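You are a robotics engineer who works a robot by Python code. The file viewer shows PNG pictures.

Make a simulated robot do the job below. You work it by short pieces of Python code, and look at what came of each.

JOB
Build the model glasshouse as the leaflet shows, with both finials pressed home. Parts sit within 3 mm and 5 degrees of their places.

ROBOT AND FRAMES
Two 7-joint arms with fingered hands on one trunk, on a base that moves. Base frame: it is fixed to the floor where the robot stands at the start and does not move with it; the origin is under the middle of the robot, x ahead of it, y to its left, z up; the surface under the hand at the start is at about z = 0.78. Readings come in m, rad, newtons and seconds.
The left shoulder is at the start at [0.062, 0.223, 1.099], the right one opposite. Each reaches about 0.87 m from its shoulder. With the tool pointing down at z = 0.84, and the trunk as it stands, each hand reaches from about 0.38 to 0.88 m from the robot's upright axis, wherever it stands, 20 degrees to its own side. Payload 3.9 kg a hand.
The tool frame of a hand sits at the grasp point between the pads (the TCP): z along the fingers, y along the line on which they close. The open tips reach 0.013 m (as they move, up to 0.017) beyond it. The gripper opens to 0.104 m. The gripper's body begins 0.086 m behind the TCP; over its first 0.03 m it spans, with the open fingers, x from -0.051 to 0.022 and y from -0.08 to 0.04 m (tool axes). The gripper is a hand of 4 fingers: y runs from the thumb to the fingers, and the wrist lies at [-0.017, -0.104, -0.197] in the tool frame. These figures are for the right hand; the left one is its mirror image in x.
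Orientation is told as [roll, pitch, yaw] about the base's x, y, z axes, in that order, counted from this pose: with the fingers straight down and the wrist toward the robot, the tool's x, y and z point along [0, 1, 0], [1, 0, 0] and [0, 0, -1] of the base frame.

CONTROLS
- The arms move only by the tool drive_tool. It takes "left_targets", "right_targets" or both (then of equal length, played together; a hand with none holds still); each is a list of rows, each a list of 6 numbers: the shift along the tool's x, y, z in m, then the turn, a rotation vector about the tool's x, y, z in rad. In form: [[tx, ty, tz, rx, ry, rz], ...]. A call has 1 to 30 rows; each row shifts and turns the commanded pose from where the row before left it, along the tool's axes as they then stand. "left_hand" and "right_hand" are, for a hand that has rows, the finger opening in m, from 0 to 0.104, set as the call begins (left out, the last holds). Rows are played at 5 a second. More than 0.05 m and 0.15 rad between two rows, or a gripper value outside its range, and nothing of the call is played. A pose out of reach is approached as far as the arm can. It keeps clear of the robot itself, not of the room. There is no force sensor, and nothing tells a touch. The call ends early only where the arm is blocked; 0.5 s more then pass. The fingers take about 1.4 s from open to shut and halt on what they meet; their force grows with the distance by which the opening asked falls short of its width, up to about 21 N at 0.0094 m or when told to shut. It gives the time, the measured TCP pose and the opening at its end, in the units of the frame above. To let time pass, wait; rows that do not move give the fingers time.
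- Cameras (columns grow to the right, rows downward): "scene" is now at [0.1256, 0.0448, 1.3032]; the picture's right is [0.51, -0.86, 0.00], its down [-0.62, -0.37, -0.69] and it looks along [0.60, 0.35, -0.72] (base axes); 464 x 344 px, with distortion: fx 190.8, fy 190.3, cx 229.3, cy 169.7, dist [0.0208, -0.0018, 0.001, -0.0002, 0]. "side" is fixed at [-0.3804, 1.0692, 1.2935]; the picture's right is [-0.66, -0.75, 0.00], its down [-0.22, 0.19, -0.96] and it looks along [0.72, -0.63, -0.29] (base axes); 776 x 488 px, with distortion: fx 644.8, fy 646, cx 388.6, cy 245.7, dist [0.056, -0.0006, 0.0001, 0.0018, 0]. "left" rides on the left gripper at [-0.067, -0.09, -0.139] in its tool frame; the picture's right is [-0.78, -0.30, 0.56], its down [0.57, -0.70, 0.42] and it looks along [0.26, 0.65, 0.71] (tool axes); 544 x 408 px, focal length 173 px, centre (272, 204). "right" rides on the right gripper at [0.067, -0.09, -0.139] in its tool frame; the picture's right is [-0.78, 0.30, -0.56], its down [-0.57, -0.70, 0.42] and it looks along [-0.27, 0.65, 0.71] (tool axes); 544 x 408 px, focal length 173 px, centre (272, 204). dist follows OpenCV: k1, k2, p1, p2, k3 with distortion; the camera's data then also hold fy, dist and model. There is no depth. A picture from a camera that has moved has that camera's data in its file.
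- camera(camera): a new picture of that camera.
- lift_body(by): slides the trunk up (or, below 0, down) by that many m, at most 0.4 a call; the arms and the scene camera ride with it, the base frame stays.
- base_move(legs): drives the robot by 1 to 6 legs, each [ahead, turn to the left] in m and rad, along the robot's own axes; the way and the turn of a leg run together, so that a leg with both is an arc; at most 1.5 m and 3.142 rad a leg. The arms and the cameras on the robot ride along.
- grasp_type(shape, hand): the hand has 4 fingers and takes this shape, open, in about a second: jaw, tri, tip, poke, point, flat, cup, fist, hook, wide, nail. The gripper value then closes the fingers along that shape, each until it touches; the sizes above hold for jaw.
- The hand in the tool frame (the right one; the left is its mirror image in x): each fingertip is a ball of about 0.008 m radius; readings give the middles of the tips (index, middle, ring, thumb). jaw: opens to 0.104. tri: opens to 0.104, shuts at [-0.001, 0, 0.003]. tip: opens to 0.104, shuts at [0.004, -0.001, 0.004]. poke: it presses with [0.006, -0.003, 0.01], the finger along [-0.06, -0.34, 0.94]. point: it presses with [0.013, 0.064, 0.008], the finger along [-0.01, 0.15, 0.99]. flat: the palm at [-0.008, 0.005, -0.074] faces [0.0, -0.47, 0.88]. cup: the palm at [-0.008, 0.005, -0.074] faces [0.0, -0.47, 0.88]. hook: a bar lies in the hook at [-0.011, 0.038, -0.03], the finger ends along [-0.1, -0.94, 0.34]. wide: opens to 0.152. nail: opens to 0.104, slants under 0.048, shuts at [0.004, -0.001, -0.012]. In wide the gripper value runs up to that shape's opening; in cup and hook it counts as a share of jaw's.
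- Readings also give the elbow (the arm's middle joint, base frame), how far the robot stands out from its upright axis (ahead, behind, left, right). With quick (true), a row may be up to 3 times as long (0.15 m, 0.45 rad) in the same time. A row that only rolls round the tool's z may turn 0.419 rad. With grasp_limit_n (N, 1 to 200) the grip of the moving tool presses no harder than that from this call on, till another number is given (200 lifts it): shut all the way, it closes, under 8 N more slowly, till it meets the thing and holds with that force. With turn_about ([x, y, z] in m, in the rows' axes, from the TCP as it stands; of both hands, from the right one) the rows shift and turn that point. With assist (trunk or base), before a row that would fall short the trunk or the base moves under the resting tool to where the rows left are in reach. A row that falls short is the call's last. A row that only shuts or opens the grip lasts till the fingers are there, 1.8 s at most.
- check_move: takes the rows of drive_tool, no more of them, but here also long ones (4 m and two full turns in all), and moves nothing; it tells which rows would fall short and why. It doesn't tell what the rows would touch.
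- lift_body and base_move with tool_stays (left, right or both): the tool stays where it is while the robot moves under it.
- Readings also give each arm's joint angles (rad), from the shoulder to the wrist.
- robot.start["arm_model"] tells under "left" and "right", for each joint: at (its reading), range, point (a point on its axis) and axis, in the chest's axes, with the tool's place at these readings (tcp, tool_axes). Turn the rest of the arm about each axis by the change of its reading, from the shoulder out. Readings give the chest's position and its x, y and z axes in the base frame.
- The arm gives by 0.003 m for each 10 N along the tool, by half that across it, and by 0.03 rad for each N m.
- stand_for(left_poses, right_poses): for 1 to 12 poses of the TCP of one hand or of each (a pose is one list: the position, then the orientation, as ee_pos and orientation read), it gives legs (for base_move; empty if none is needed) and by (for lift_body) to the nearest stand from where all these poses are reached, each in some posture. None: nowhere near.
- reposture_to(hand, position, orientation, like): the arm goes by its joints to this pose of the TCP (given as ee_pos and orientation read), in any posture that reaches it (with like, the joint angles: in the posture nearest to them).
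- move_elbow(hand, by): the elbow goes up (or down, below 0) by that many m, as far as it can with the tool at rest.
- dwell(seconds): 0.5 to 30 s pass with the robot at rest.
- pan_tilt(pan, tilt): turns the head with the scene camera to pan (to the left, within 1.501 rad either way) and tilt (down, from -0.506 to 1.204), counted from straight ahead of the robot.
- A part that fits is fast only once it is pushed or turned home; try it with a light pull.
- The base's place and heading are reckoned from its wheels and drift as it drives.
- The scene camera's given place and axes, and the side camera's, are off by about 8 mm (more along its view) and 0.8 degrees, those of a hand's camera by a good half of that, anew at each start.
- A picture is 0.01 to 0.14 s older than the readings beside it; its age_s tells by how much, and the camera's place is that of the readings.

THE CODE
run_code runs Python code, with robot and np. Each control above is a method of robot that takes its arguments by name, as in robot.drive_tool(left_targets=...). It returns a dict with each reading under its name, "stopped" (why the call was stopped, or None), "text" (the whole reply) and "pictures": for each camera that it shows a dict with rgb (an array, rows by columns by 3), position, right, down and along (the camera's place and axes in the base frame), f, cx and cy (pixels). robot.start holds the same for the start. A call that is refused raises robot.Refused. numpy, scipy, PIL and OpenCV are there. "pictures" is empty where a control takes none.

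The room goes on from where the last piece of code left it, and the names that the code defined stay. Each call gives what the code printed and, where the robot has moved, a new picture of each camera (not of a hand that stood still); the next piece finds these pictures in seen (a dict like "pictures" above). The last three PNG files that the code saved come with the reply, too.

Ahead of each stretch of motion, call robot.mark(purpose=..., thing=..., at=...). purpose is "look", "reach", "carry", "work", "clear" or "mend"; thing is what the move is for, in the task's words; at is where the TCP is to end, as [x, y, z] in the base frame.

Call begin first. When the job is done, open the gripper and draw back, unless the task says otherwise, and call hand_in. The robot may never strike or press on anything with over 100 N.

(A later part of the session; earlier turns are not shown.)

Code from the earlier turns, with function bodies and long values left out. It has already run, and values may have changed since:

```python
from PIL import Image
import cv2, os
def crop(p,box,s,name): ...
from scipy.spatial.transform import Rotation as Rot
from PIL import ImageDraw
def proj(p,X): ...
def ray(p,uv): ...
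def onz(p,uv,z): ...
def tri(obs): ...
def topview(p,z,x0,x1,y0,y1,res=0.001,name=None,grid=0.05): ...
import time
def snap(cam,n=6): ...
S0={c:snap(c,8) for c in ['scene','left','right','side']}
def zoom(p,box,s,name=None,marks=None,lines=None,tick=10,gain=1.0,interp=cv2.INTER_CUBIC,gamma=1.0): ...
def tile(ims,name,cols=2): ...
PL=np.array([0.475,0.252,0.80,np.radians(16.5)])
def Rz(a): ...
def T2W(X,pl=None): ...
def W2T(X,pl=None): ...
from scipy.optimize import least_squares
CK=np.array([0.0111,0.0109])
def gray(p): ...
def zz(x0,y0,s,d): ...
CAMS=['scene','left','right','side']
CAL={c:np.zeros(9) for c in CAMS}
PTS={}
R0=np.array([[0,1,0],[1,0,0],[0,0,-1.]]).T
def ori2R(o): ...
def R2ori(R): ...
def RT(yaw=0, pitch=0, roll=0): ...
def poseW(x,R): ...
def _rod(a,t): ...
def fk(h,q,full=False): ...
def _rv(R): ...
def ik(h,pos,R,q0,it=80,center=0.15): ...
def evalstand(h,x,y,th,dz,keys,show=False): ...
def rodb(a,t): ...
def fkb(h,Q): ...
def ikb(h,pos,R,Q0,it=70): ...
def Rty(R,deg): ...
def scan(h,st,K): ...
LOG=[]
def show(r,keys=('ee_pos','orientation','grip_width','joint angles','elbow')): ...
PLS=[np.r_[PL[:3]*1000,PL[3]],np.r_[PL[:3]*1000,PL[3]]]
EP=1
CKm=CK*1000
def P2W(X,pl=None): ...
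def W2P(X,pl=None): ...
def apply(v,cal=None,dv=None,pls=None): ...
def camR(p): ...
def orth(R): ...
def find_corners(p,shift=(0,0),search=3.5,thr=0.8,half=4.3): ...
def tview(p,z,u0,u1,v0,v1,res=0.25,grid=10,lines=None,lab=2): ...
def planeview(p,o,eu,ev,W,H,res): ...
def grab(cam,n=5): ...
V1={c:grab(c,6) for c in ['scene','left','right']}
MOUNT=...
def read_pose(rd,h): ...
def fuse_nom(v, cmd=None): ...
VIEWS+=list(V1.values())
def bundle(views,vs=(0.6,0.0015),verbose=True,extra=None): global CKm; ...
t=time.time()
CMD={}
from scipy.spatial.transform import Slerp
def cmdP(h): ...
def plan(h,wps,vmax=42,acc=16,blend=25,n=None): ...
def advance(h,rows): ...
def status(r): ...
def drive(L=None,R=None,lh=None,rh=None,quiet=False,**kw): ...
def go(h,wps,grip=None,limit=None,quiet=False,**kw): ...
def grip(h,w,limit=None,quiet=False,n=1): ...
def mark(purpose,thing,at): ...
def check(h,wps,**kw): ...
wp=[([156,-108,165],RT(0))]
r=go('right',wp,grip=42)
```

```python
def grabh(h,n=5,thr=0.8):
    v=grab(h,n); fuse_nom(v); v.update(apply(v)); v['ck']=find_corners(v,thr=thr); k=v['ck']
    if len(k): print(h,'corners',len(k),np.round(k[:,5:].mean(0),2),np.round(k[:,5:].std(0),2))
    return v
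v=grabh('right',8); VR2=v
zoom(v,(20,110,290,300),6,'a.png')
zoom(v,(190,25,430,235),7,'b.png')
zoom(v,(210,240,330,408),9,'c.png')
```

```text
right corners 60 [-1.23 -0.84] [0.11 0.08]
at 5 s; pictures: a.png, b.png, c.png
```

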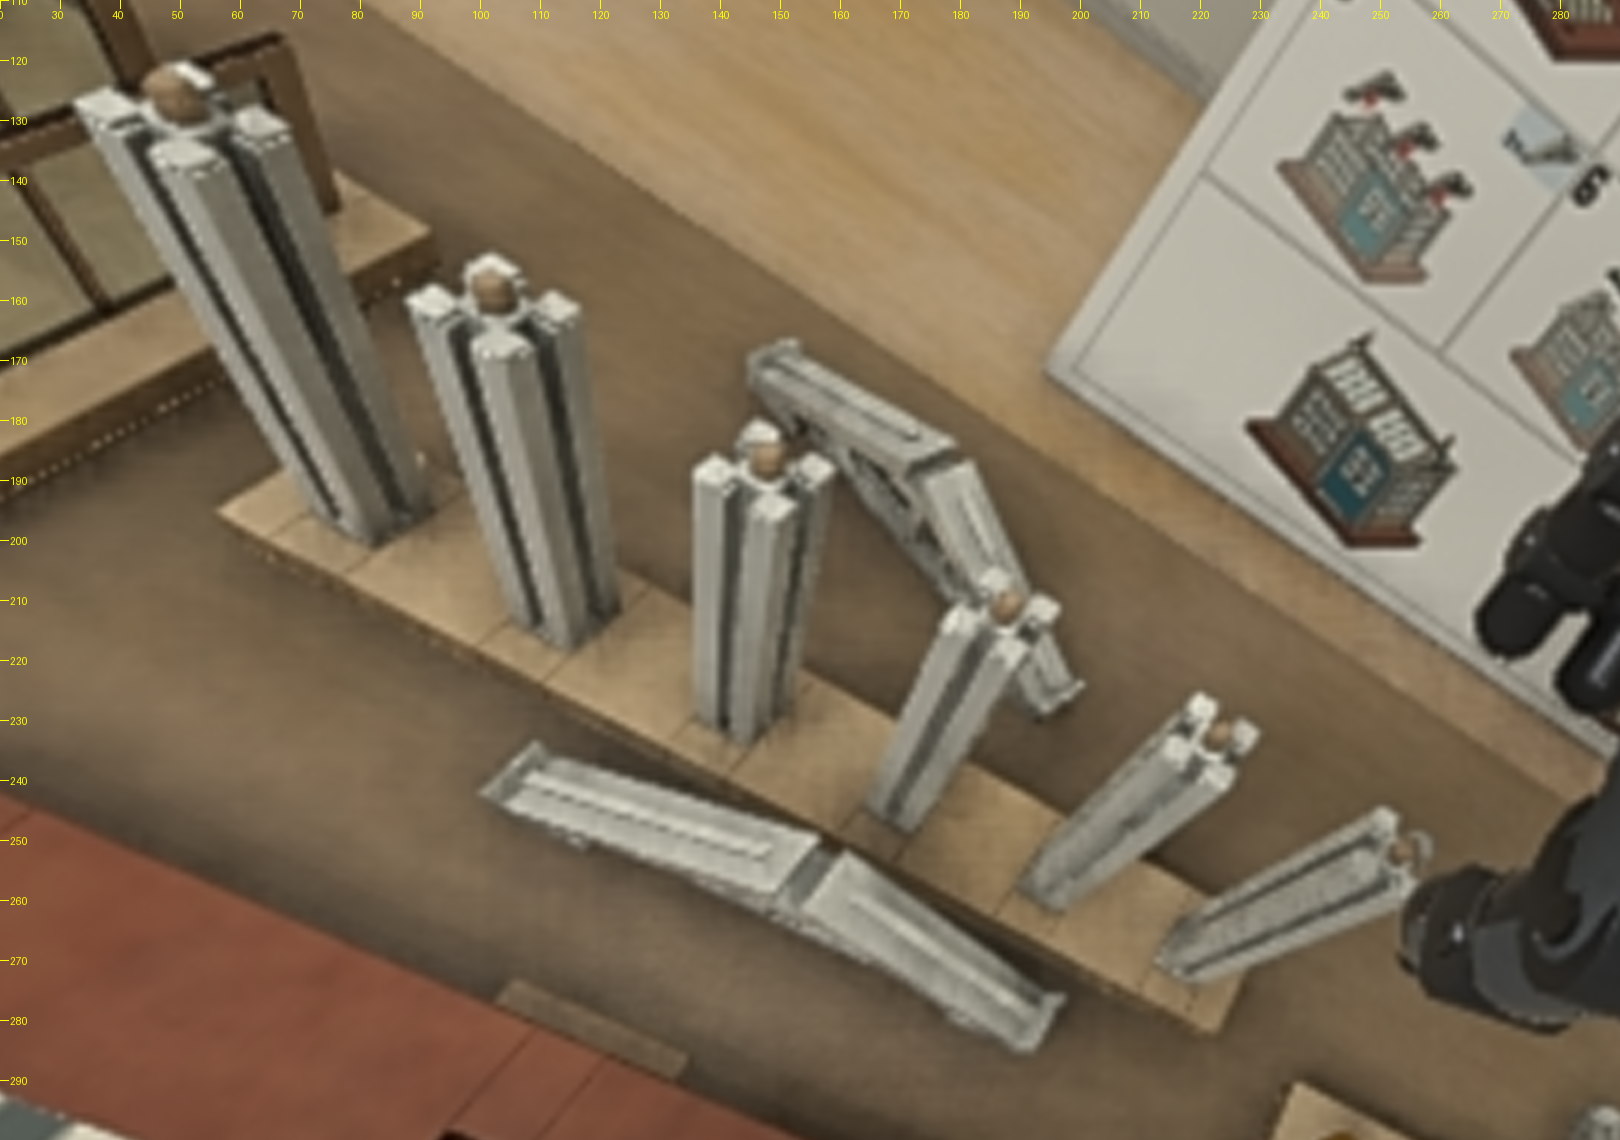

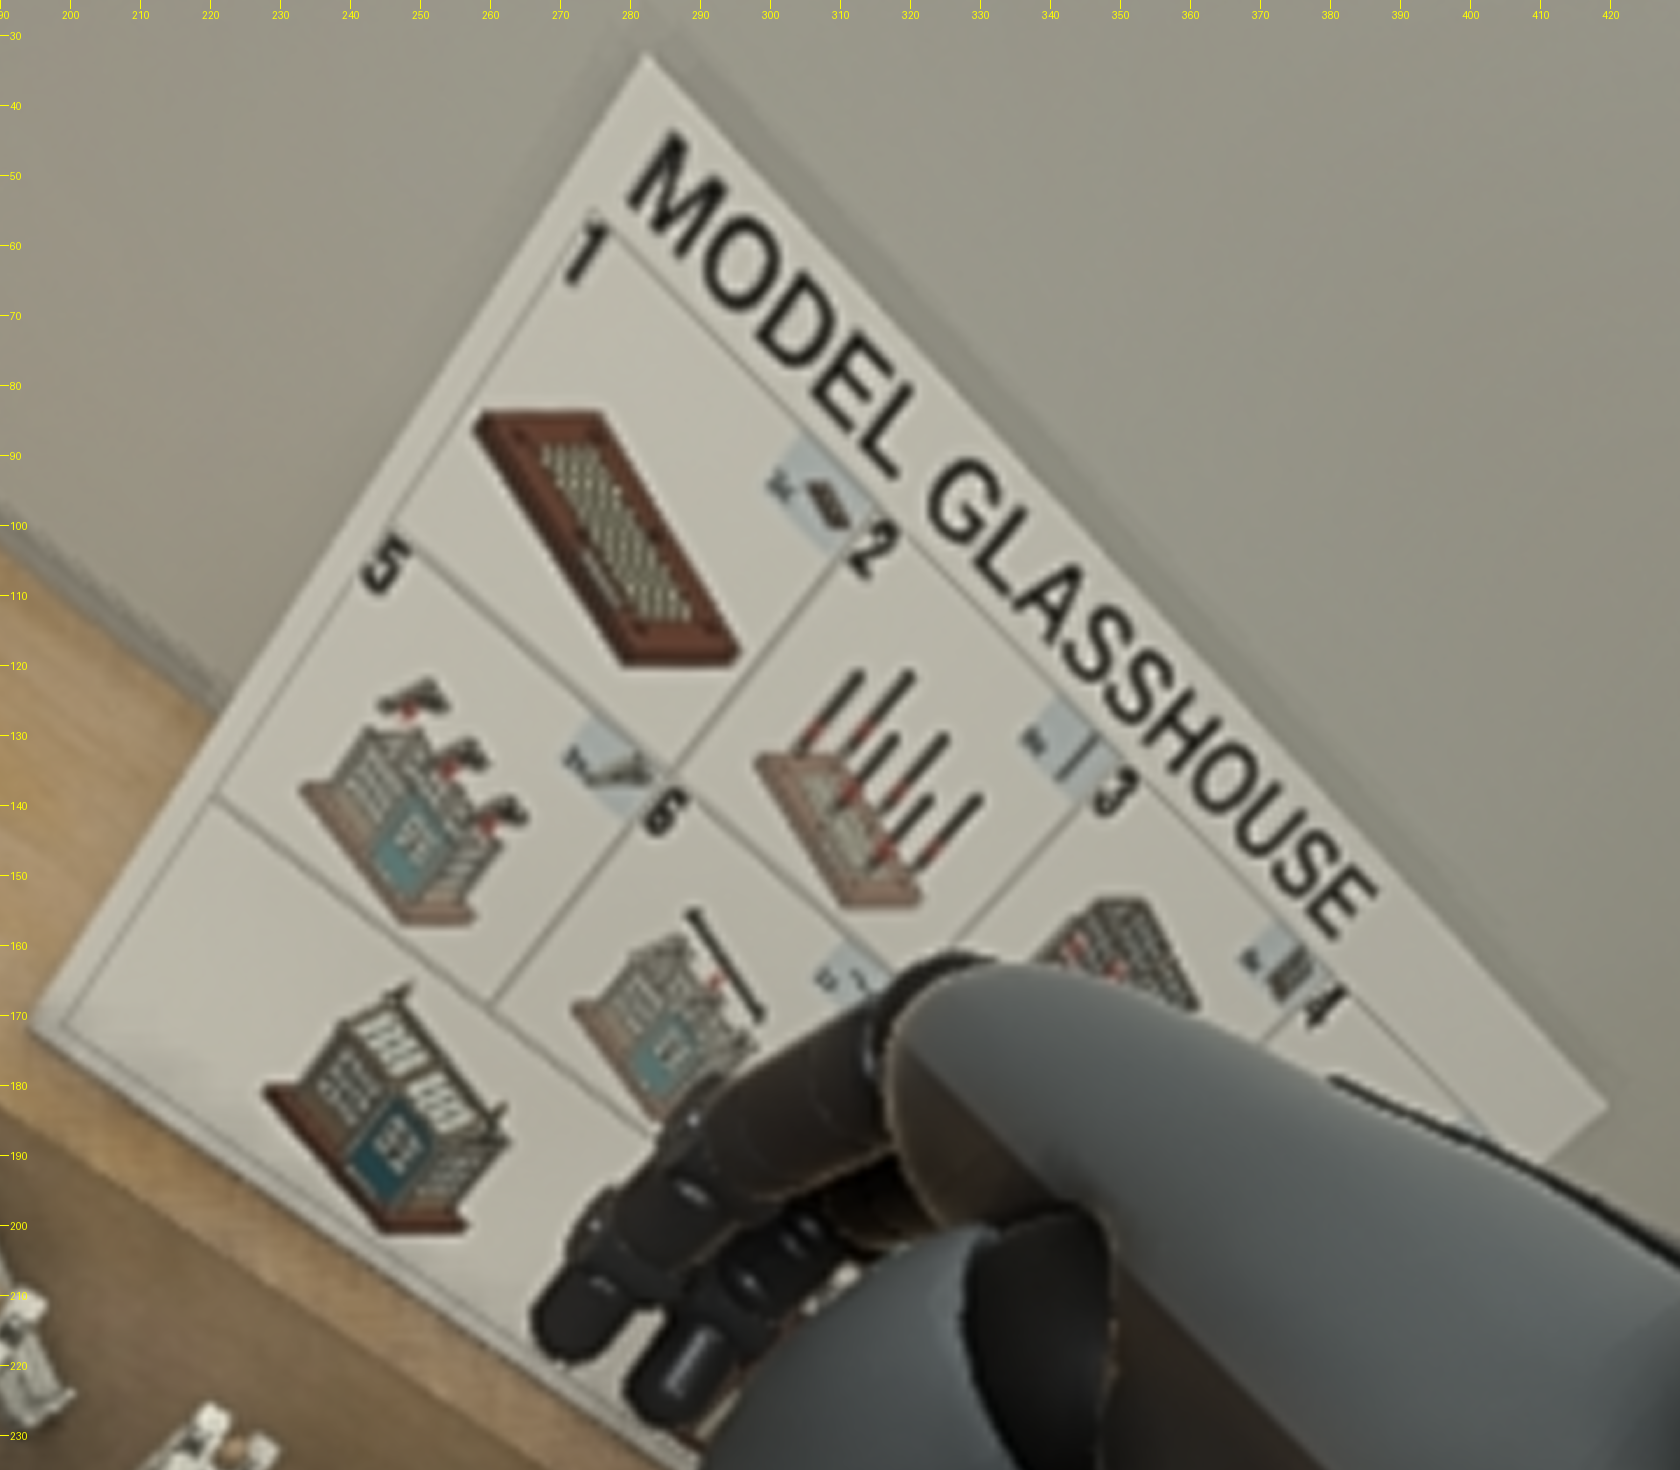

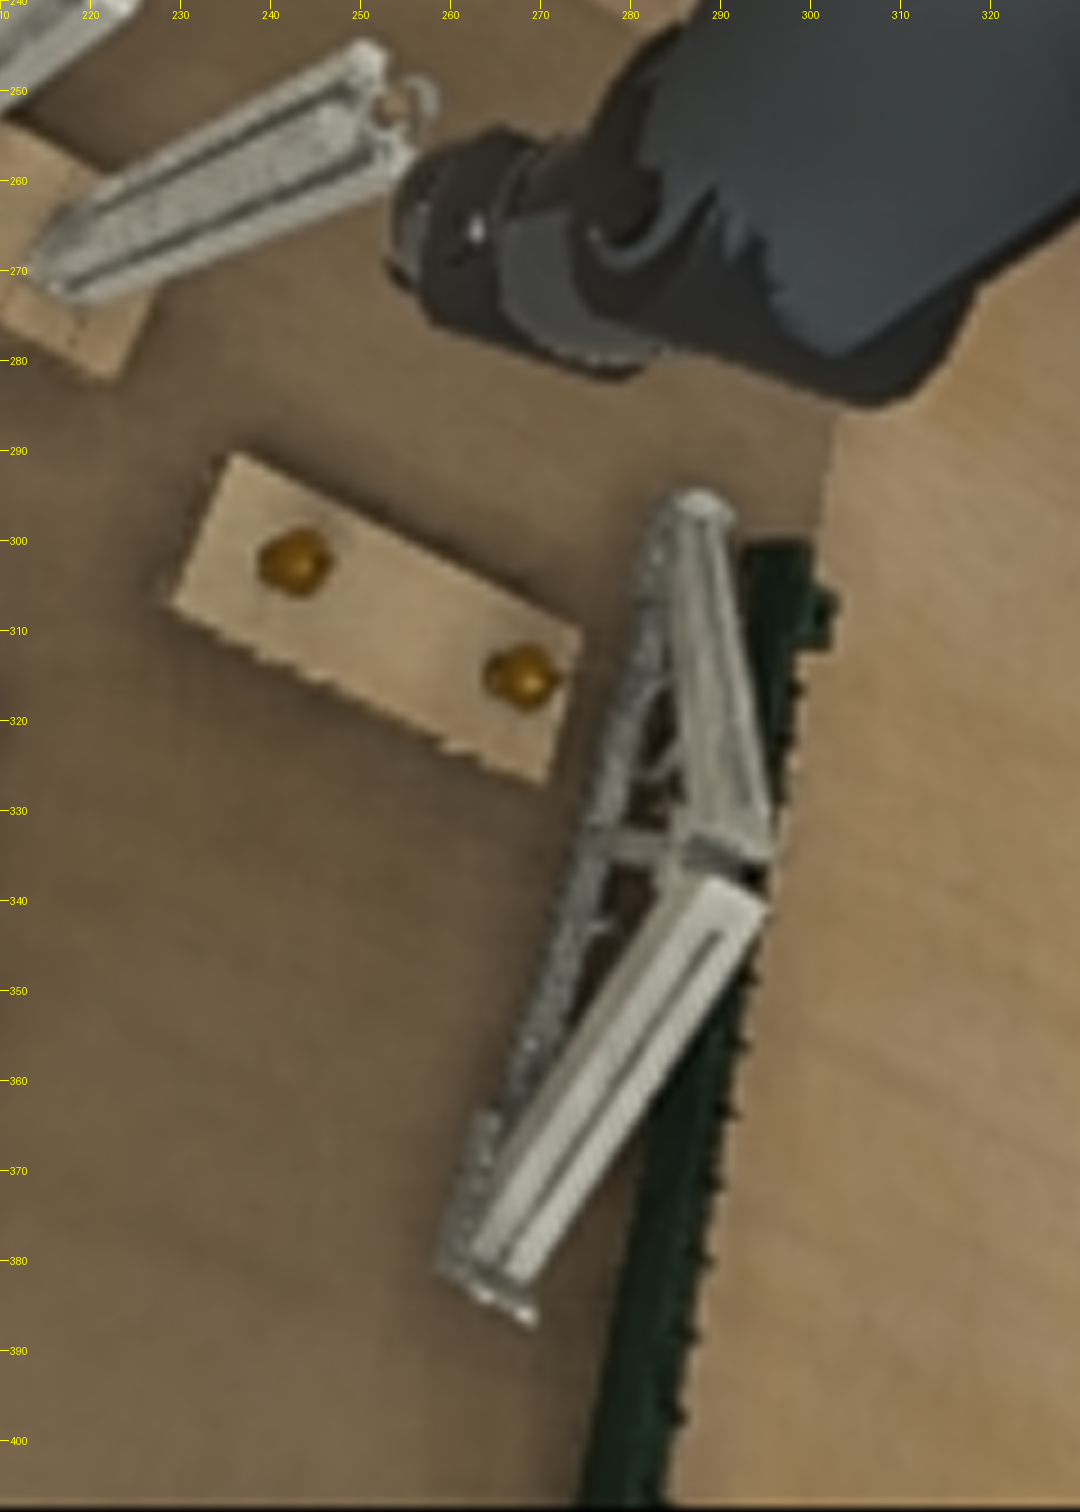

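```python
VR2['pts']=zz(20,110,6,dict(p1=(176,97),p2=(491,289),p3=(766,457),p4=(1005,602),p5=(1217,735),p6=(1404,850),lbl=(1044,370)))
VR2['pts'].update(zz(210,240,9,dict(f1=(298,562),f2=(527,678))))
VIEWS.append(VR2); bundle(VIEWS)
def tool_of(v):
    # tool pose in the plate frame from a hand camera's fitted pose
    h=v['cam'];mp,mR=MOUNT[h];cal=CAL[h]
    cp=mp+cal[:3]@mR; cR=cv2.Rodrigues(cal[3:6])[0].T@mR
    Rt=camR(v).T@cR; return v['position']-Rt@cp,Rt
def sphere_outline(p,c,r,n=40):
    d=c-p['position'];L=np.linalg.norm(d);d=d/L;a=np.cross(d,[0.3,0.2,1]);a/=np.linalg.norm(a);b=np.cross(d,a);t=np.linspace(0,2*np.pi,n)
    rr=r*np.sqrt(1-r*r/L/L); return c-d*r*r/L+rr*(np.cos(t)[:,None]*a+np.sin(t)[:,None]*b)
def tips(v,h=None,tool=None):
    h=h or v['cam']; p,R=tool or tool_of(v); return p+1000*np.array(v['read'][h+'_fingertips'])@R.T
ims=[]
for v,box in [(VR2,(245,195,305,285)),(V1['right'],(230,170,320,320)),(V1['left'],(224,170,314,320))]:
    ims.append(zoom(v,box,7 if v is not VR2 else 10,lines=[sphere_outline(v,c,8) for c in tips(v)],gamma=0.6))
tile(ims,'a.png',3)
sd=grab('side',4); sd['dv']=np.zeros(6)
tl=tool_of(V1['left']);tr=tool_of(VR2)
tile([zoom(sd,(345,170,415,280),9,lines=[sphere_outline(sd,c,8) for c in np.r_[tips(sd,'left',tl),tips(sd,'right',tr)]],gamma=0.6),zoom(S0['side'],(310,170,410,250),9,lines=[sphere_outline(sd,c,8) for c in tips(S0['side'],'left',tool_of(S0['left']))],gamma=0.6)],'b.png')
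sc=grab('scene',4); sc['ck']=find_corners(sc,thr=0.7); print(sc['ck'][:,5:].mean(0))
zoom(sc,(320,100,380,150),14,'c.png',lines=[sphere_outline(sc,c,8) for c in tips(sc,'right',tr)],gamma=0.6)
print(tr[0],_rv(tr[1]@RT(0).T))
```

```text
PLS [array([466.4595, 256.9511, 811.7114,   0.2899]), array([465.6179, 256.8032, 811.7259,   0.2898])] sd [2.6922 2.1228 2.8988 0.0025] CK [10.62   10.5497] [0.0374 0.0382]
scene [ 5.4961  4.1086  8.6272 -0.0078 -0.0102  0.0039  0.2322 -0.5423 -0.4434] sd [2.532  2.2723 3.2731]
left [ 1.3258  0.1386 -2.9863 -0.0055  0.001  -0.0027 -0.0215 -0.3258 -0.4991] sd [1.9998 1.937  2.8823]
right [-0.8649 -0.9869 -5.8412  0.0001 -0.0009  0.0058  0.0025 -0.5542 -0.4345] sd [2.0375 2.013  3.0638]
side [-5.8436 -1.0105  4.4704  0.0002 -0.0005 -0.0054  0.0168 -0.3875 -0.4057] sd [3.4222 2.7194 4.35  ]
scene 119 rms 0.06 dv [ 0.2 -0.1  0.1 -0.2 -0.  -0. ] [('w1tn', [-0.8, -0.6])]
left 119 rms 0.06 dv [-0.   0.  -0.2  0.4  0.1  0.1] [('p1', [-0.8, 0.1]), ('p6', [0.6, 0.9])]
right 90 rms 0.07 dv [-0.1  0.  -0.   0.9  0.6 -0.3] []
side 87 rms 0.22 dv [-0. -0.  0.  0. -0. -0.] []
scene 119 rms 0.08 dv [-0.1  0.2 -0.  -0.1 -0.4  0.2] []
left 119 rms 0.07 dv [ 0.1 -0.   0.1 -0.8 -0.  -0.4] []
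right 119 rms 0.05 dv [-0.   0.1 -0.1 -0.3  0.3 -0.9] []
right 60 rms 0.13 dv [ 0.  -0.2  0.1 -0.5 -1.   1.9] []
[ 0.4738 -0.1132]
[ 159.7956 -108.7436  165.2081] [-0.0003  0.0015 -0.0035]
at 5 s; pictures: a.png, b.png, c.png
```

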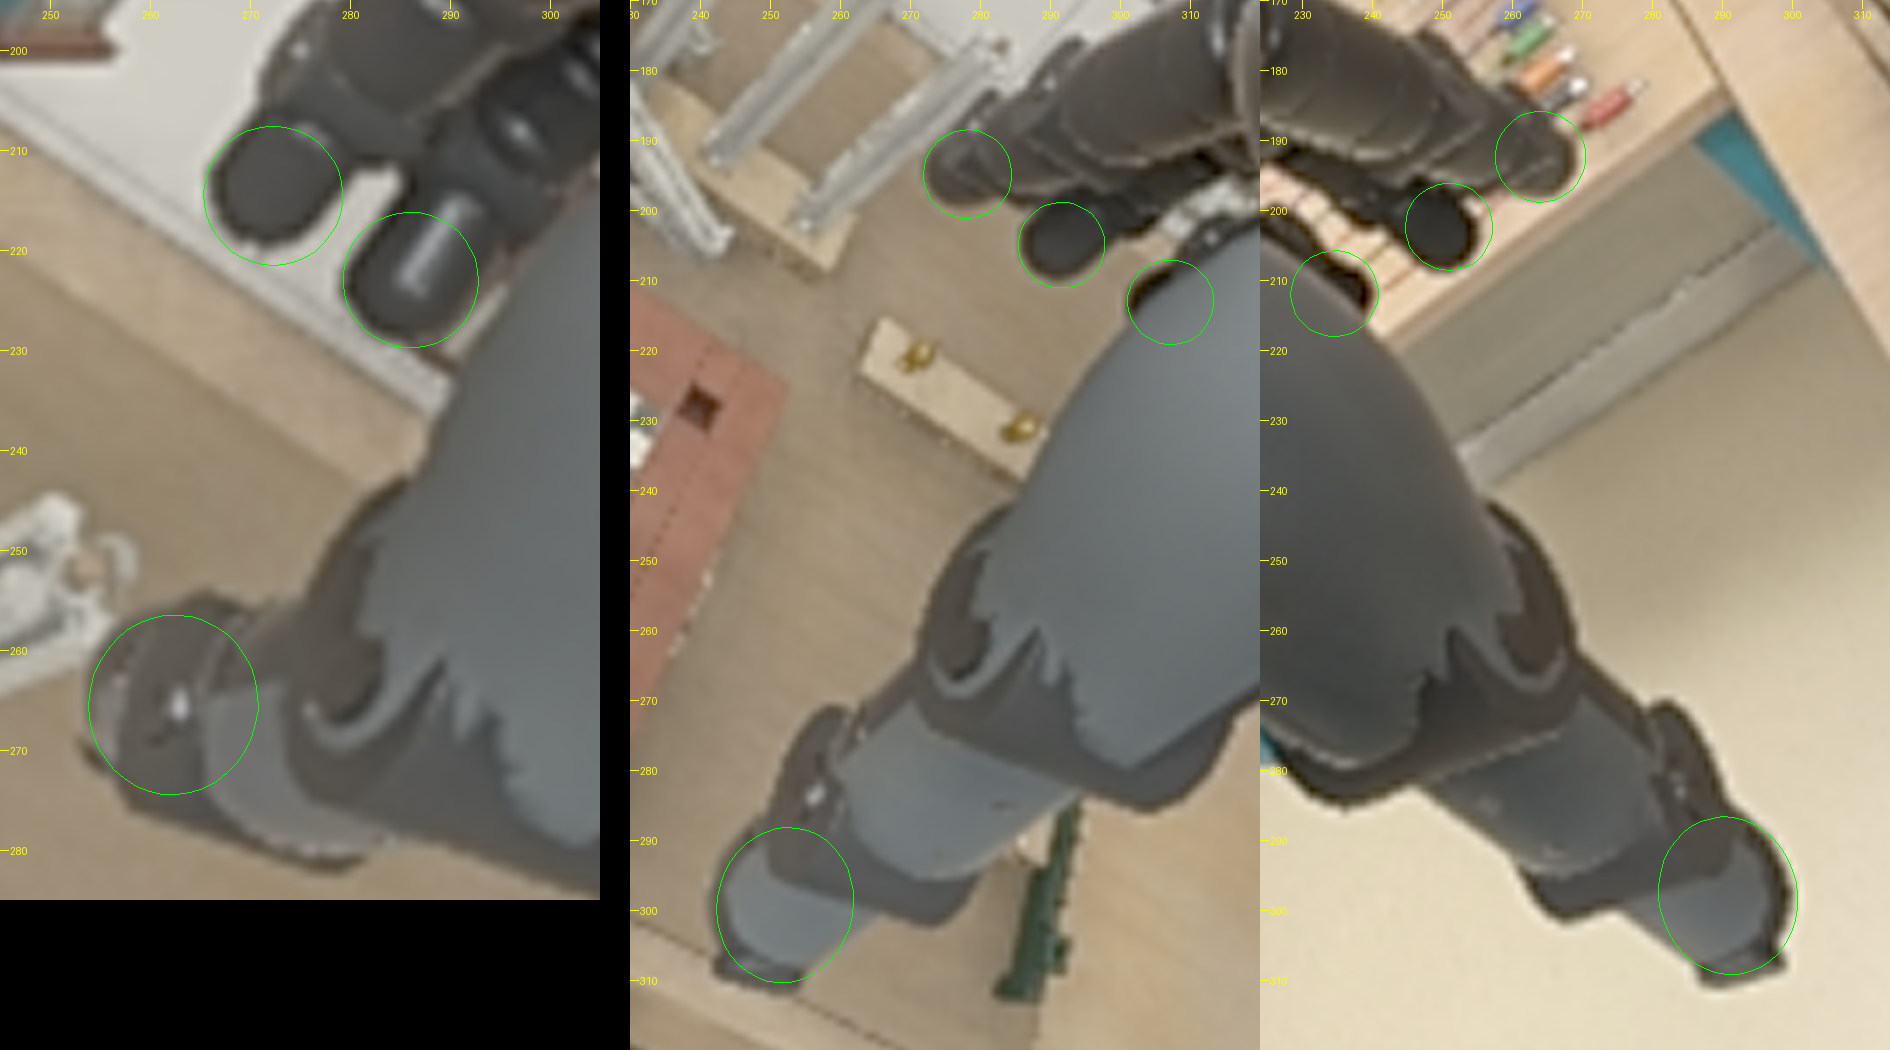

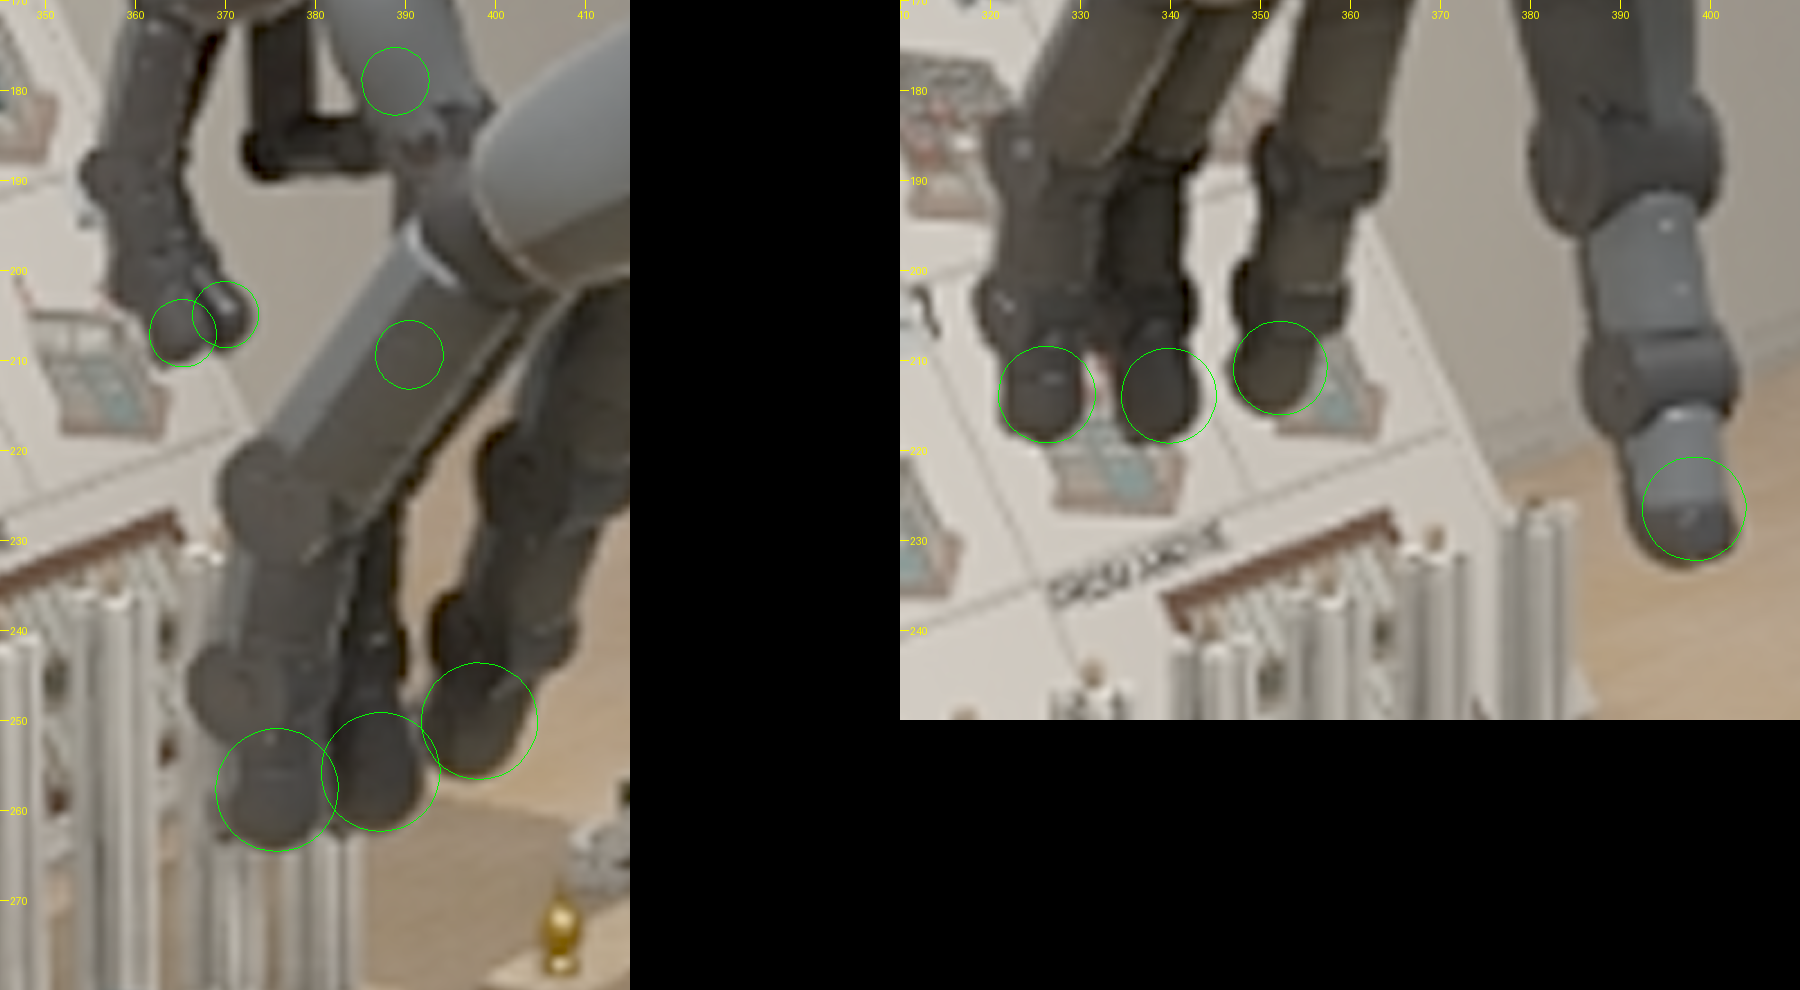

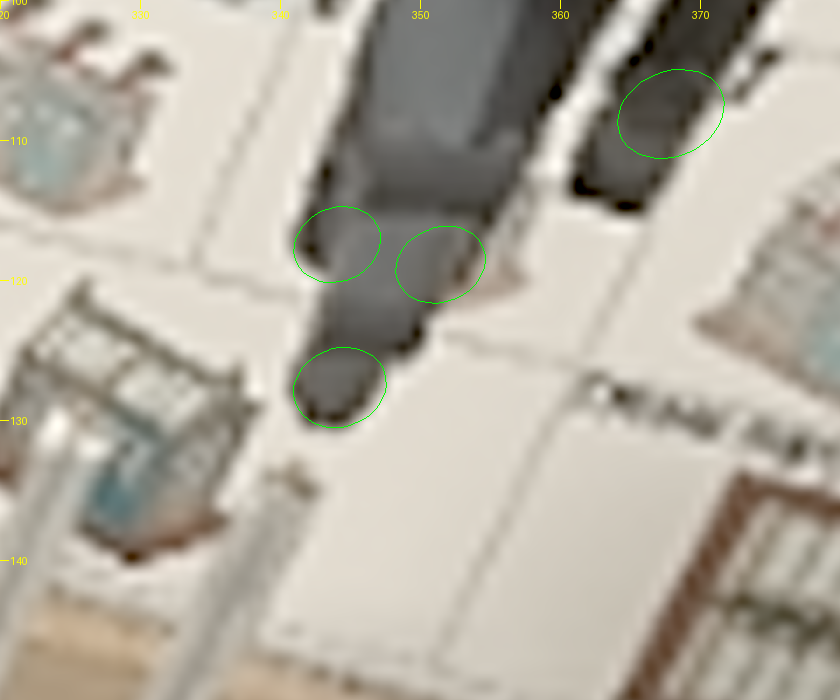

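```python
import inspect
sd['ck']=S0['side']['ck']
TIPOBS=[(VR2,VR2,0,(272.1,213.7)),(VR2,VR2,1,(285.2,222.9)),
(V1['right'],V1['right'],0,(230+336/7,170+168/7)),(V1['right'],V1['right'],1,(230+429/7,170+241/7)),(V1['right'],V1['right'],3,(230+152/7,170+903/7)),
(V1['left'],V1['left'],0,(224+278/7,170+160/7)),(V1['left'],V1['left'],1,(224+180/7,170+229/7)),(V1['left'],V1['left'],3,(224+465/7,170+897/7)),
(S0['side'],V1['left'],0,(345+274/9,170+794/9)),(S0['side'],V1['left'],1,(345+372/9,170+778/9)),(S0['side'],V1['left'],2,(345+474/9,170+724/9)),
(S0['side'],S0['left'],0,(310+143/9,170+399/9)),(S0['side'],S0['left'],1,(310+260/9,170+399/9)),(S0['side'],S0['left'],2,(310+372/9,170+370/9)),(S0['side'],S0['left'],3,(310+783/9,170+514/9)),
(S0['side'],VR2,0,(345+179/9,170+333/9)),(S0['side'],VR2,1,(345+221/9,170+315/9)),(sc,VR2,3,(320+335/14,100+392/14))]
VIEWS.append(sc)
def tool_of(v,cal=None,h=None):
    h=h or v['cam'];mp,mR=MOUNT[h];cal=CAL[h] if cal is None else cal
    cp=mp+cal[:3]@mR; cR=cv2.Rodrigues(cal[3:6])[0].T@mR
    Rt=camR(v).T@cR; return v['position']-Rt@cp,Rt
def bundle(views,vs=(0.6,0.0015),verbose=True):
    global CKm
    names=sorted({k for v in views for k in v.get('pts',{})}); names=[k for k in names if sum(k in v.get('pts',{}) for v in views)>1]
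    X0=np.array([tri([(apply(v),v['pts'][k]) for v in views if k in v.get('pts',{})])[0] for k in names]).reshape(-1,3)
    nv=len(views); ne=len(PLS); o=4*ne+2
    x0=np.r_[np.concatenate(PLS),CKm,np.concatenate([CAL[c] for c in CAMS]),np.concatenate([v['dv'] for v in views]),X0.ravel()]
    def unpack(x): return x[:4*ne].reshape(ne,4),x[o-2:o],{c:x[o+9*i:o+9+9*i] for i,c in enumerate(CAMS)},x[o+36:o+36+6*nv].reshape(nv,6),x[o+36+6*nv:].reshape(-1,3)
    IDS=[[i for i,n in enumerate(names) if n in v['pts']] for v in views]
    OB=[np.array([v['pts'][names[i]] for i in ids]).reshape(-1,2) for v,ids in zip(views,IDS)]
    def res(x,split=False):
        pls,ck,cal,dvs,X=unpack(x); out=[];info=[];Q={}
        for v,dv,ids,ob in zip(views,dvs,IDS,OB):
            q=apply(v,cal[v['cam']],dv,pls); k=v['ck']; Q[id(v)]=q
            e=proj(q,np.c_[k[:,0]*ck[0],k[:,1]*ck[1],np.zeros(len(k))])-k[:,2:4]
            out.append(e.ravel()/(0.3 if v['cam']=='side' else 0.15))
            e2=proj(q,X[ids].reshape(-1,3))-ob
            out.append(e2.ravel()/0.4); info.append((e,e2,[names[i] for i in ids]))
            s=0.01 if v['cam']=='side' else 1.3 if v['cam']=='scene' else 1
            out.append(dv[:3]/vs[0]/s); out.append(dv[3:]/vs[1]/s)
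        for c in CAMS:
            s=0.55 if c in('left','right') else 1
            out+= [cal[c][:3]/(np.array([5,5,8])*s),cal[c][3:6]/(0.009*s),[cal[c][6]/(0.2 if s<1 else 0.5)],(cal[c][7:9]+0.45)/0.2]
        for e_ in range(1,ne): out.append((pls[e_]-pls[e_-1])/[5,5,0.2,0.01])
        te=[]
        for ov,hv,i,uv in TIPOBS:
            h=hv['cam'];p,R=tool_of(Q[id(hv)],cal[h],h); te.append(proj(Q[id(ov)],p+R@(1000*np.array(hv['read'][h+'_fingertips'][i])))[0]-uv)
        out.append(np.ravel(te)/0.45)
        return (info,np.array(te)) if split else np.concatenate(out)
    r=least_squares(res,x0,loss='soft_l1',f_scale=2.0,x_scale='jac',max_nfev=25)
    pls,ck,cal,dvs,X=unpack(r.x); CKm=ck.copy()
    for e_ in range(ne): PLS[e_]=pls[e_].copy()
    for c in CAMS: CAL[c]=cal[c].copy()
    for v,dv in zip(views,dvs): v['dv']=dv.copy(); v.update(apply(v))
    for n,x in zip(names,X): PTS[n]=x
    if verbose:
        cov=np.linalg.pinv(r.jac.T@r.jac,rcond=1e-14); sd=np.sqrt(np.diag(cov))
        print('PLS',PLS,'sd',sd[4*ne-4:4*ne],'CK',CKm,sd[o-2:o])
        for i,c in enumerate(CAMS): print(c,CAL[c],'sd',sd[o+9*i:o+3+9*i])
        info,te=res(r.x,True)
        for v,(e,e2,nn) in zip(views,info):
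            print(v['cam'],len(e),'rms %.2f'%(np.sqrt((e**2).mean()) if len(e) else 0),'dv',np.round(v['dv']*[1,1,1,1e3,1e3,1e3],1),[(n,np.round(a,1).tolist()) for n,a in zip(nn,e2) if np.abs(a).max()>0.7])
        print('tips',np.round(te,1).tolist())
bundle(VIEWS)
for k in ['p1','p2','p3','p4','p5','p6']: print(k,PTS[k])
print(tool_of(VR2)[0],cmdP('right')[0])
def vview(p,o,eu,W,H,res=0.2,grid=10):
    # vertical plane: o = top-left point, eu = direction to the right
    im=Image.fromarray(planeview(p,o,eu,[0,0,-1],int(W/res),int(H/res),res)); d=ImageDraw.Draw(im)
    a=int(np.argmax(np.abs(eu)));sg=np.sign(eu[a])
    for k in range(int(np.ceil((o[2]-H)/grid)),int(np.floor(o[2]/grid))+1):
        y=(o[2]-k*grid)/res; d.line([(0,y),(8,y)],fill=(255,255,0)); d.text((10,y-5),'%d'%(k*grid),fill=(255,255,0))
    lo,hi=sorted([o[a],o[a]+sg*W])
    for k in range(int(np.ceil(lo/grid)),int(np.floor(hi/grid))+1):
        x=(k*grid-o[a])*sg/res; d.line([(x,0),(x,8)],fill=(255,255,0)); d.text((x-8,10),'%d'%(k*grid),fill=(255,255,0))
    return im
tile([tview(VR2,118,135,178,-130,130,0.15,lab=1),tview(VR2,-10,135,178,-130,130,0.15,lab=1),tview(V1['right'],0,35,70,-130,130,0.15,lab=1),tview(V1['right'],0,-70,-35,-130,130,0.15,lab=1),tview(VR2,0,35,70,-130,130,0.15,lab=1)],'a.png',1)
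```

```text
PLS [array([466.0634, 255.9542, 811.904 ,   0.2897]), array([465.5605, 255.8802, 811.917 ,   0.2896])] sd [0.5935 0.4954 0.7226 0.0014] CK [10.6095 10.5436] [0.0177 0.0162]
scene [ 6.2234  4.5937  8.2152 -0.0076 -0.0103  0.0042  0.2802 -0.5211 -0.4754] sd [1.3201 1.3367 1.7646]
left [ 1.6434 -0.3944 -3.3015 -0.0056  0.0023 -0.0025 -0.042  -0.4265 -0.4527] sd [0.4504 0.4902 0.6342]
right [-0.2935 -0.6111 -5.4663 -0.0006 -0.0012  0.0056 -0.0494 -0.5599 -0.5069] sd [0.3793 0.4137 0.6293]
side [-4.763  -1.9098  5.0177 -0.0003 -0.0006 -0.0052  0.0749 -0.4458 -0.4548] sd [1.7305 1.2012 2.4457]
scene 119 rms 0.06 dv [ 0.2 -0.1  0.  -0.3  0.  -0. ] [('mbr', [0.1, 0.7]), ('w1tn', [-0.8, -0.7])]
left 119 rms 0.06 dv [-0.   0.   0.   0.2 -0.1  0.1] [('p1', [-0.8, 0.0]), ('p6', [0.6, 0.9])]
right 90 rms 0.07 dv [-0.   0.1 -0.2  0.9  0.6 -0.3] []
side 87 rms 0.22 dv [-0. -0.  0. -0. -0. -0.] []
scene 119 rms 0.08 dv [-0.1  0.1  0.  -0.  -0.3  0.1] []
left 119 rms 0.07 dv [ 0.1 -0.   0.3 -0.9 -0.7 -0.3] []
right 119 rms 0.05 dv [ 0.1  0.1 -0.2 -0.2  0.4 -0.9] []
right 60 rms 0.13 dv [ 0.  -0.1 -0.  -0.6 -1.2  1.7] []
scene 119 rms 0.09 dv [-0.1  0.1  0.  -0.  -0.2  0.2] []
tips [[-0.2, 0.4], [0.4, -0.4], [-0.1, 0.4], [0.0, 0.1], [-0.2, -0.4], [-0.2, 0.0], [0.8, 0.1], [-0.4, -0.1], [22.0, -7.6], [0.1, -0.2], [-22.8, 7.9], [25.5, -3.1], [0.1, -0.0], [-25.9, 3.1], [0.4, -0.2], [0.1, 0.1], [0.2, 0.0], [0.1, -0.5]]
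p1 [155.0465 109.5946 123.4093]
p2 [155.4165  66.1913 122.9281]
p3 [155.8965  22.4015 122.2401]
p4 [155.5709 -22.1147 122.5658]
p5 [155.2158 -65.9294 123.1895]
p6 [ 155.0944 -110.0595  123.0136]
[ 159.9688 -107.8772  165.0271] [ 158.01   -107.9073  162.8597]
at 5 s; pictures: a.png
```

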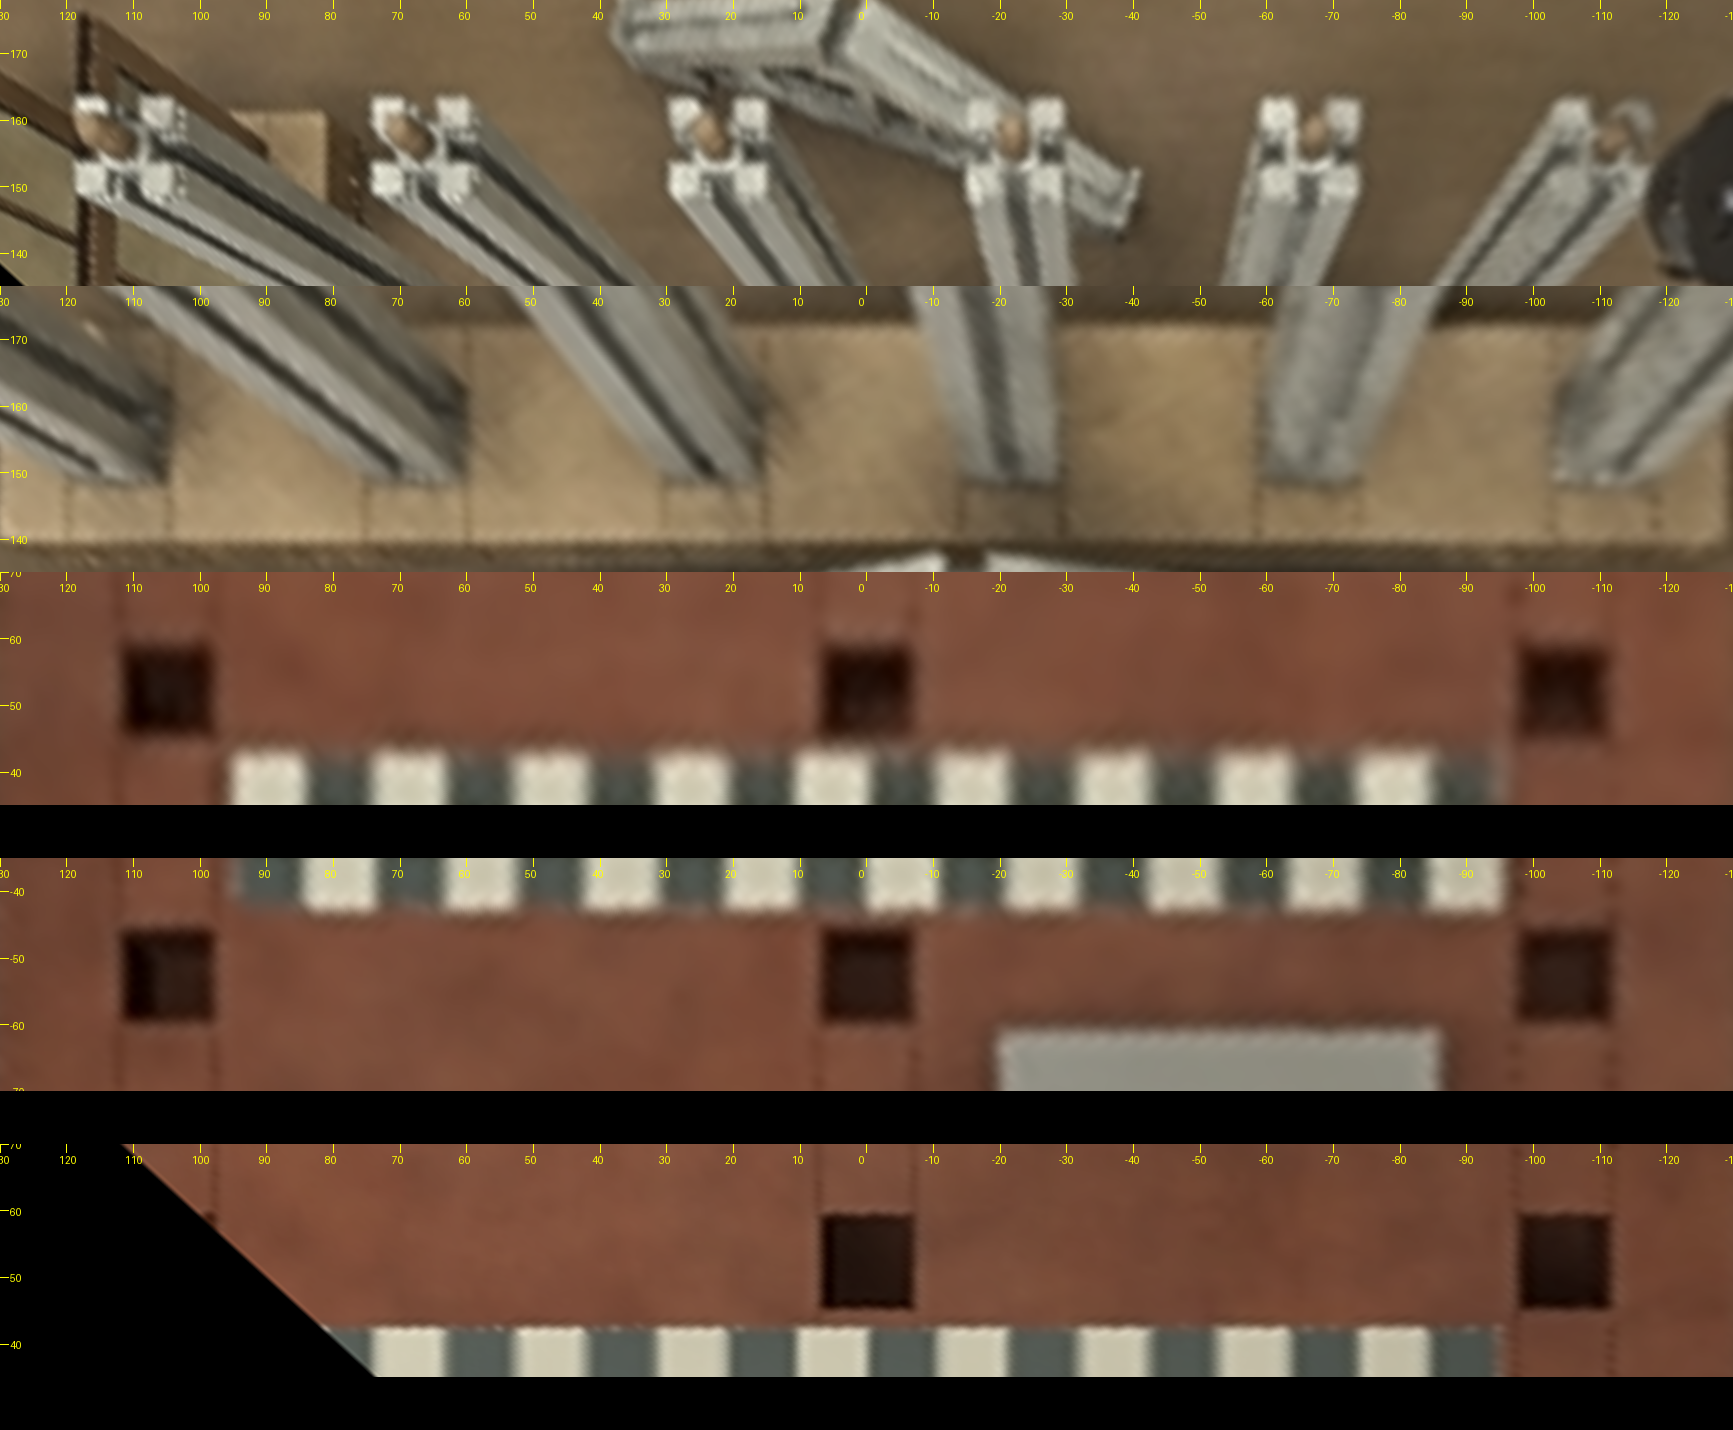

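```python
TIPOBS=[(o,h_,(2-i if (o is S0['side'] and h_['cam']=='left' and i in(0,2)) else i),uv) for o,h_,i,uv in TIPOBS]
bundle(VIEWS)
OFF={'left':(np.zeros(3),np.zeros(3)),'right':(np.zeros(3),np.zeros(3))}
def setoff(v):
    h=v['cam'];p,R=tool_of(v);pc,Rc=cmdP(h); OFF[h]=(p-pc,_rv(R@Rc.T)); print(h,'tool',np.round(p,2),'off',np.round(OFF[h][0],2),np.round(OFF[h][1]*1000,1))
def A(h,p,R,*a):  # wanted true pose -> commanded pose
    return (np.array(p,float)-OFF[h][0],cv2.Rodrigues(-OFF[h][1])[0]@R)+a
setoff(VR2)
tgt=[PTS['p6'][0]+0.3,PTS['p6'][1]+1.0,98]
mark('reach','post',tgt)
r=go('right',[A('right',[tgt[0],tgt[1],140],RT(0)),A('right',tgt,RT(0))],grip=30,vmax=25)
VR3=grabh('right',6); print(r['right_fingertips'])
```

```text
PLS [array([466.1667, 255.9715, 811.9153,   0.2897]), array([465.6553, 255.9515, 811.9256,   0.2894])] sd [0.586  0.4932 0.7008 0.0014] CK [10.6075 10.5405] [0.0173 0.0159]
scene [ 6.23    4.5618  8.4743 -0.0075 -0.0103  0.0042  0.2766 -0.525  -0.4772] sd [1.317  1.3325 1.7594]
left [ 1.736  -0.3768 -3.1806 -0.0056  0.0017 -0.0024 -0.0262 -0.4289 -0.4506] sd [0.4458 0.4875 0.6258]
right [-0.3157 -0.5992 -5.4029 -0.0006 -0.0011  0.0058 -0.0358 -0.5551 -0.4934] sd [0.3782 0.4118 0.6197]
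side [-4.8479 -2.0045  5.8241 -0.0003 -0.0006 -0.005   0.0526 -0.4453 -0.4533] sd [1.6881 1.1038 2.3484]
scene 119 rms 0.06 dv [ 0.2 -0.1  0.  -0.3 -0.  -0.1] [('mbr', [0.1, 0.7]), ('w1tn', [-0.8, -0.7])]
left 119 rms 0.06 dv [-0.   0.   0.   0.4  0.3 -0. ] [('p1', [-0.8, 0.0]), ('p6', [0.6, 0.9])]
right 90 rms 0.07 dv [-0.1  0.1 -0.2  1.   0.5 -0.4] []
side 87 rms 0.22 dv [-0. -0.  0. -0. -0. -0.] []
scene 119 rms 0.08 dv [-0.1  0.1  0.  -0.  -0.3  0.1] []
left 119 rms 0.07 dv [ 0.1 -0.1  0.2 -0.7 -0.5 -0.4] []
right 119 rms 0.05 dv [ 0.   0.  -0.2 -0.1  0.4 -0.9] []
right 60 rms 0.13 dv [ 0.  -0.1 -0.  -0.7 -1.2  1.8] []
scene 119 rms 0.09 dv [-0.1  0.1  0.  -0.  -0.1  0.2] []
tips [[-0.2, 0.4], [0.4, -0.4], [-0.1, 0.4], [0.0, 0.1], [-0.1, -0.4], [-0.2, 0.0], [0.8, 0.1], [-0.4, 0.0], [-0.3, 0.0], [0.3, -0.2], [-0.0, 0.1], [-0.4, -0.1], [0.2, -0.0], [0.2, 0.1], [0.5, -0.2], [0.1, 0.1], [0.2, 0.0], [0.1, -0.5]]
right tool [ 159.88 -107.87  165.01] off [1.97 0.05 2.16] [-0.3  1.7 -3.6]
t 7.0 stopped None chest z 1.0969
  left cmd [-236.8  381.5  248.7] read-cmd [ 0.1 -1.3 -0.2] mrad [-0. -1.  0.] grip 0.1035 q [-0.41  1.05  1.2   2.33  1.54 -1.8   0.21]
  right cmd [ 153.4 -109.1   95.8] read-cmd [ 0.3 -4.2  0.7] mrad [1. 3. 4.] grip 0.0287 q [ 1.47  0.56 -1.16  1.   -2.08  1.16 -2.35]
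right corners 38 [ 0.29 -1.86] [0.08 0.07]
[[0.0097, 0.0236, 0.0038], [-0.0116, 0.0218, 0.004], [-0.0305, -0.0068, -0.054], [0.0007, -0.0229, 0.0028]]
at 7 s; pictures: scene, right, side
```

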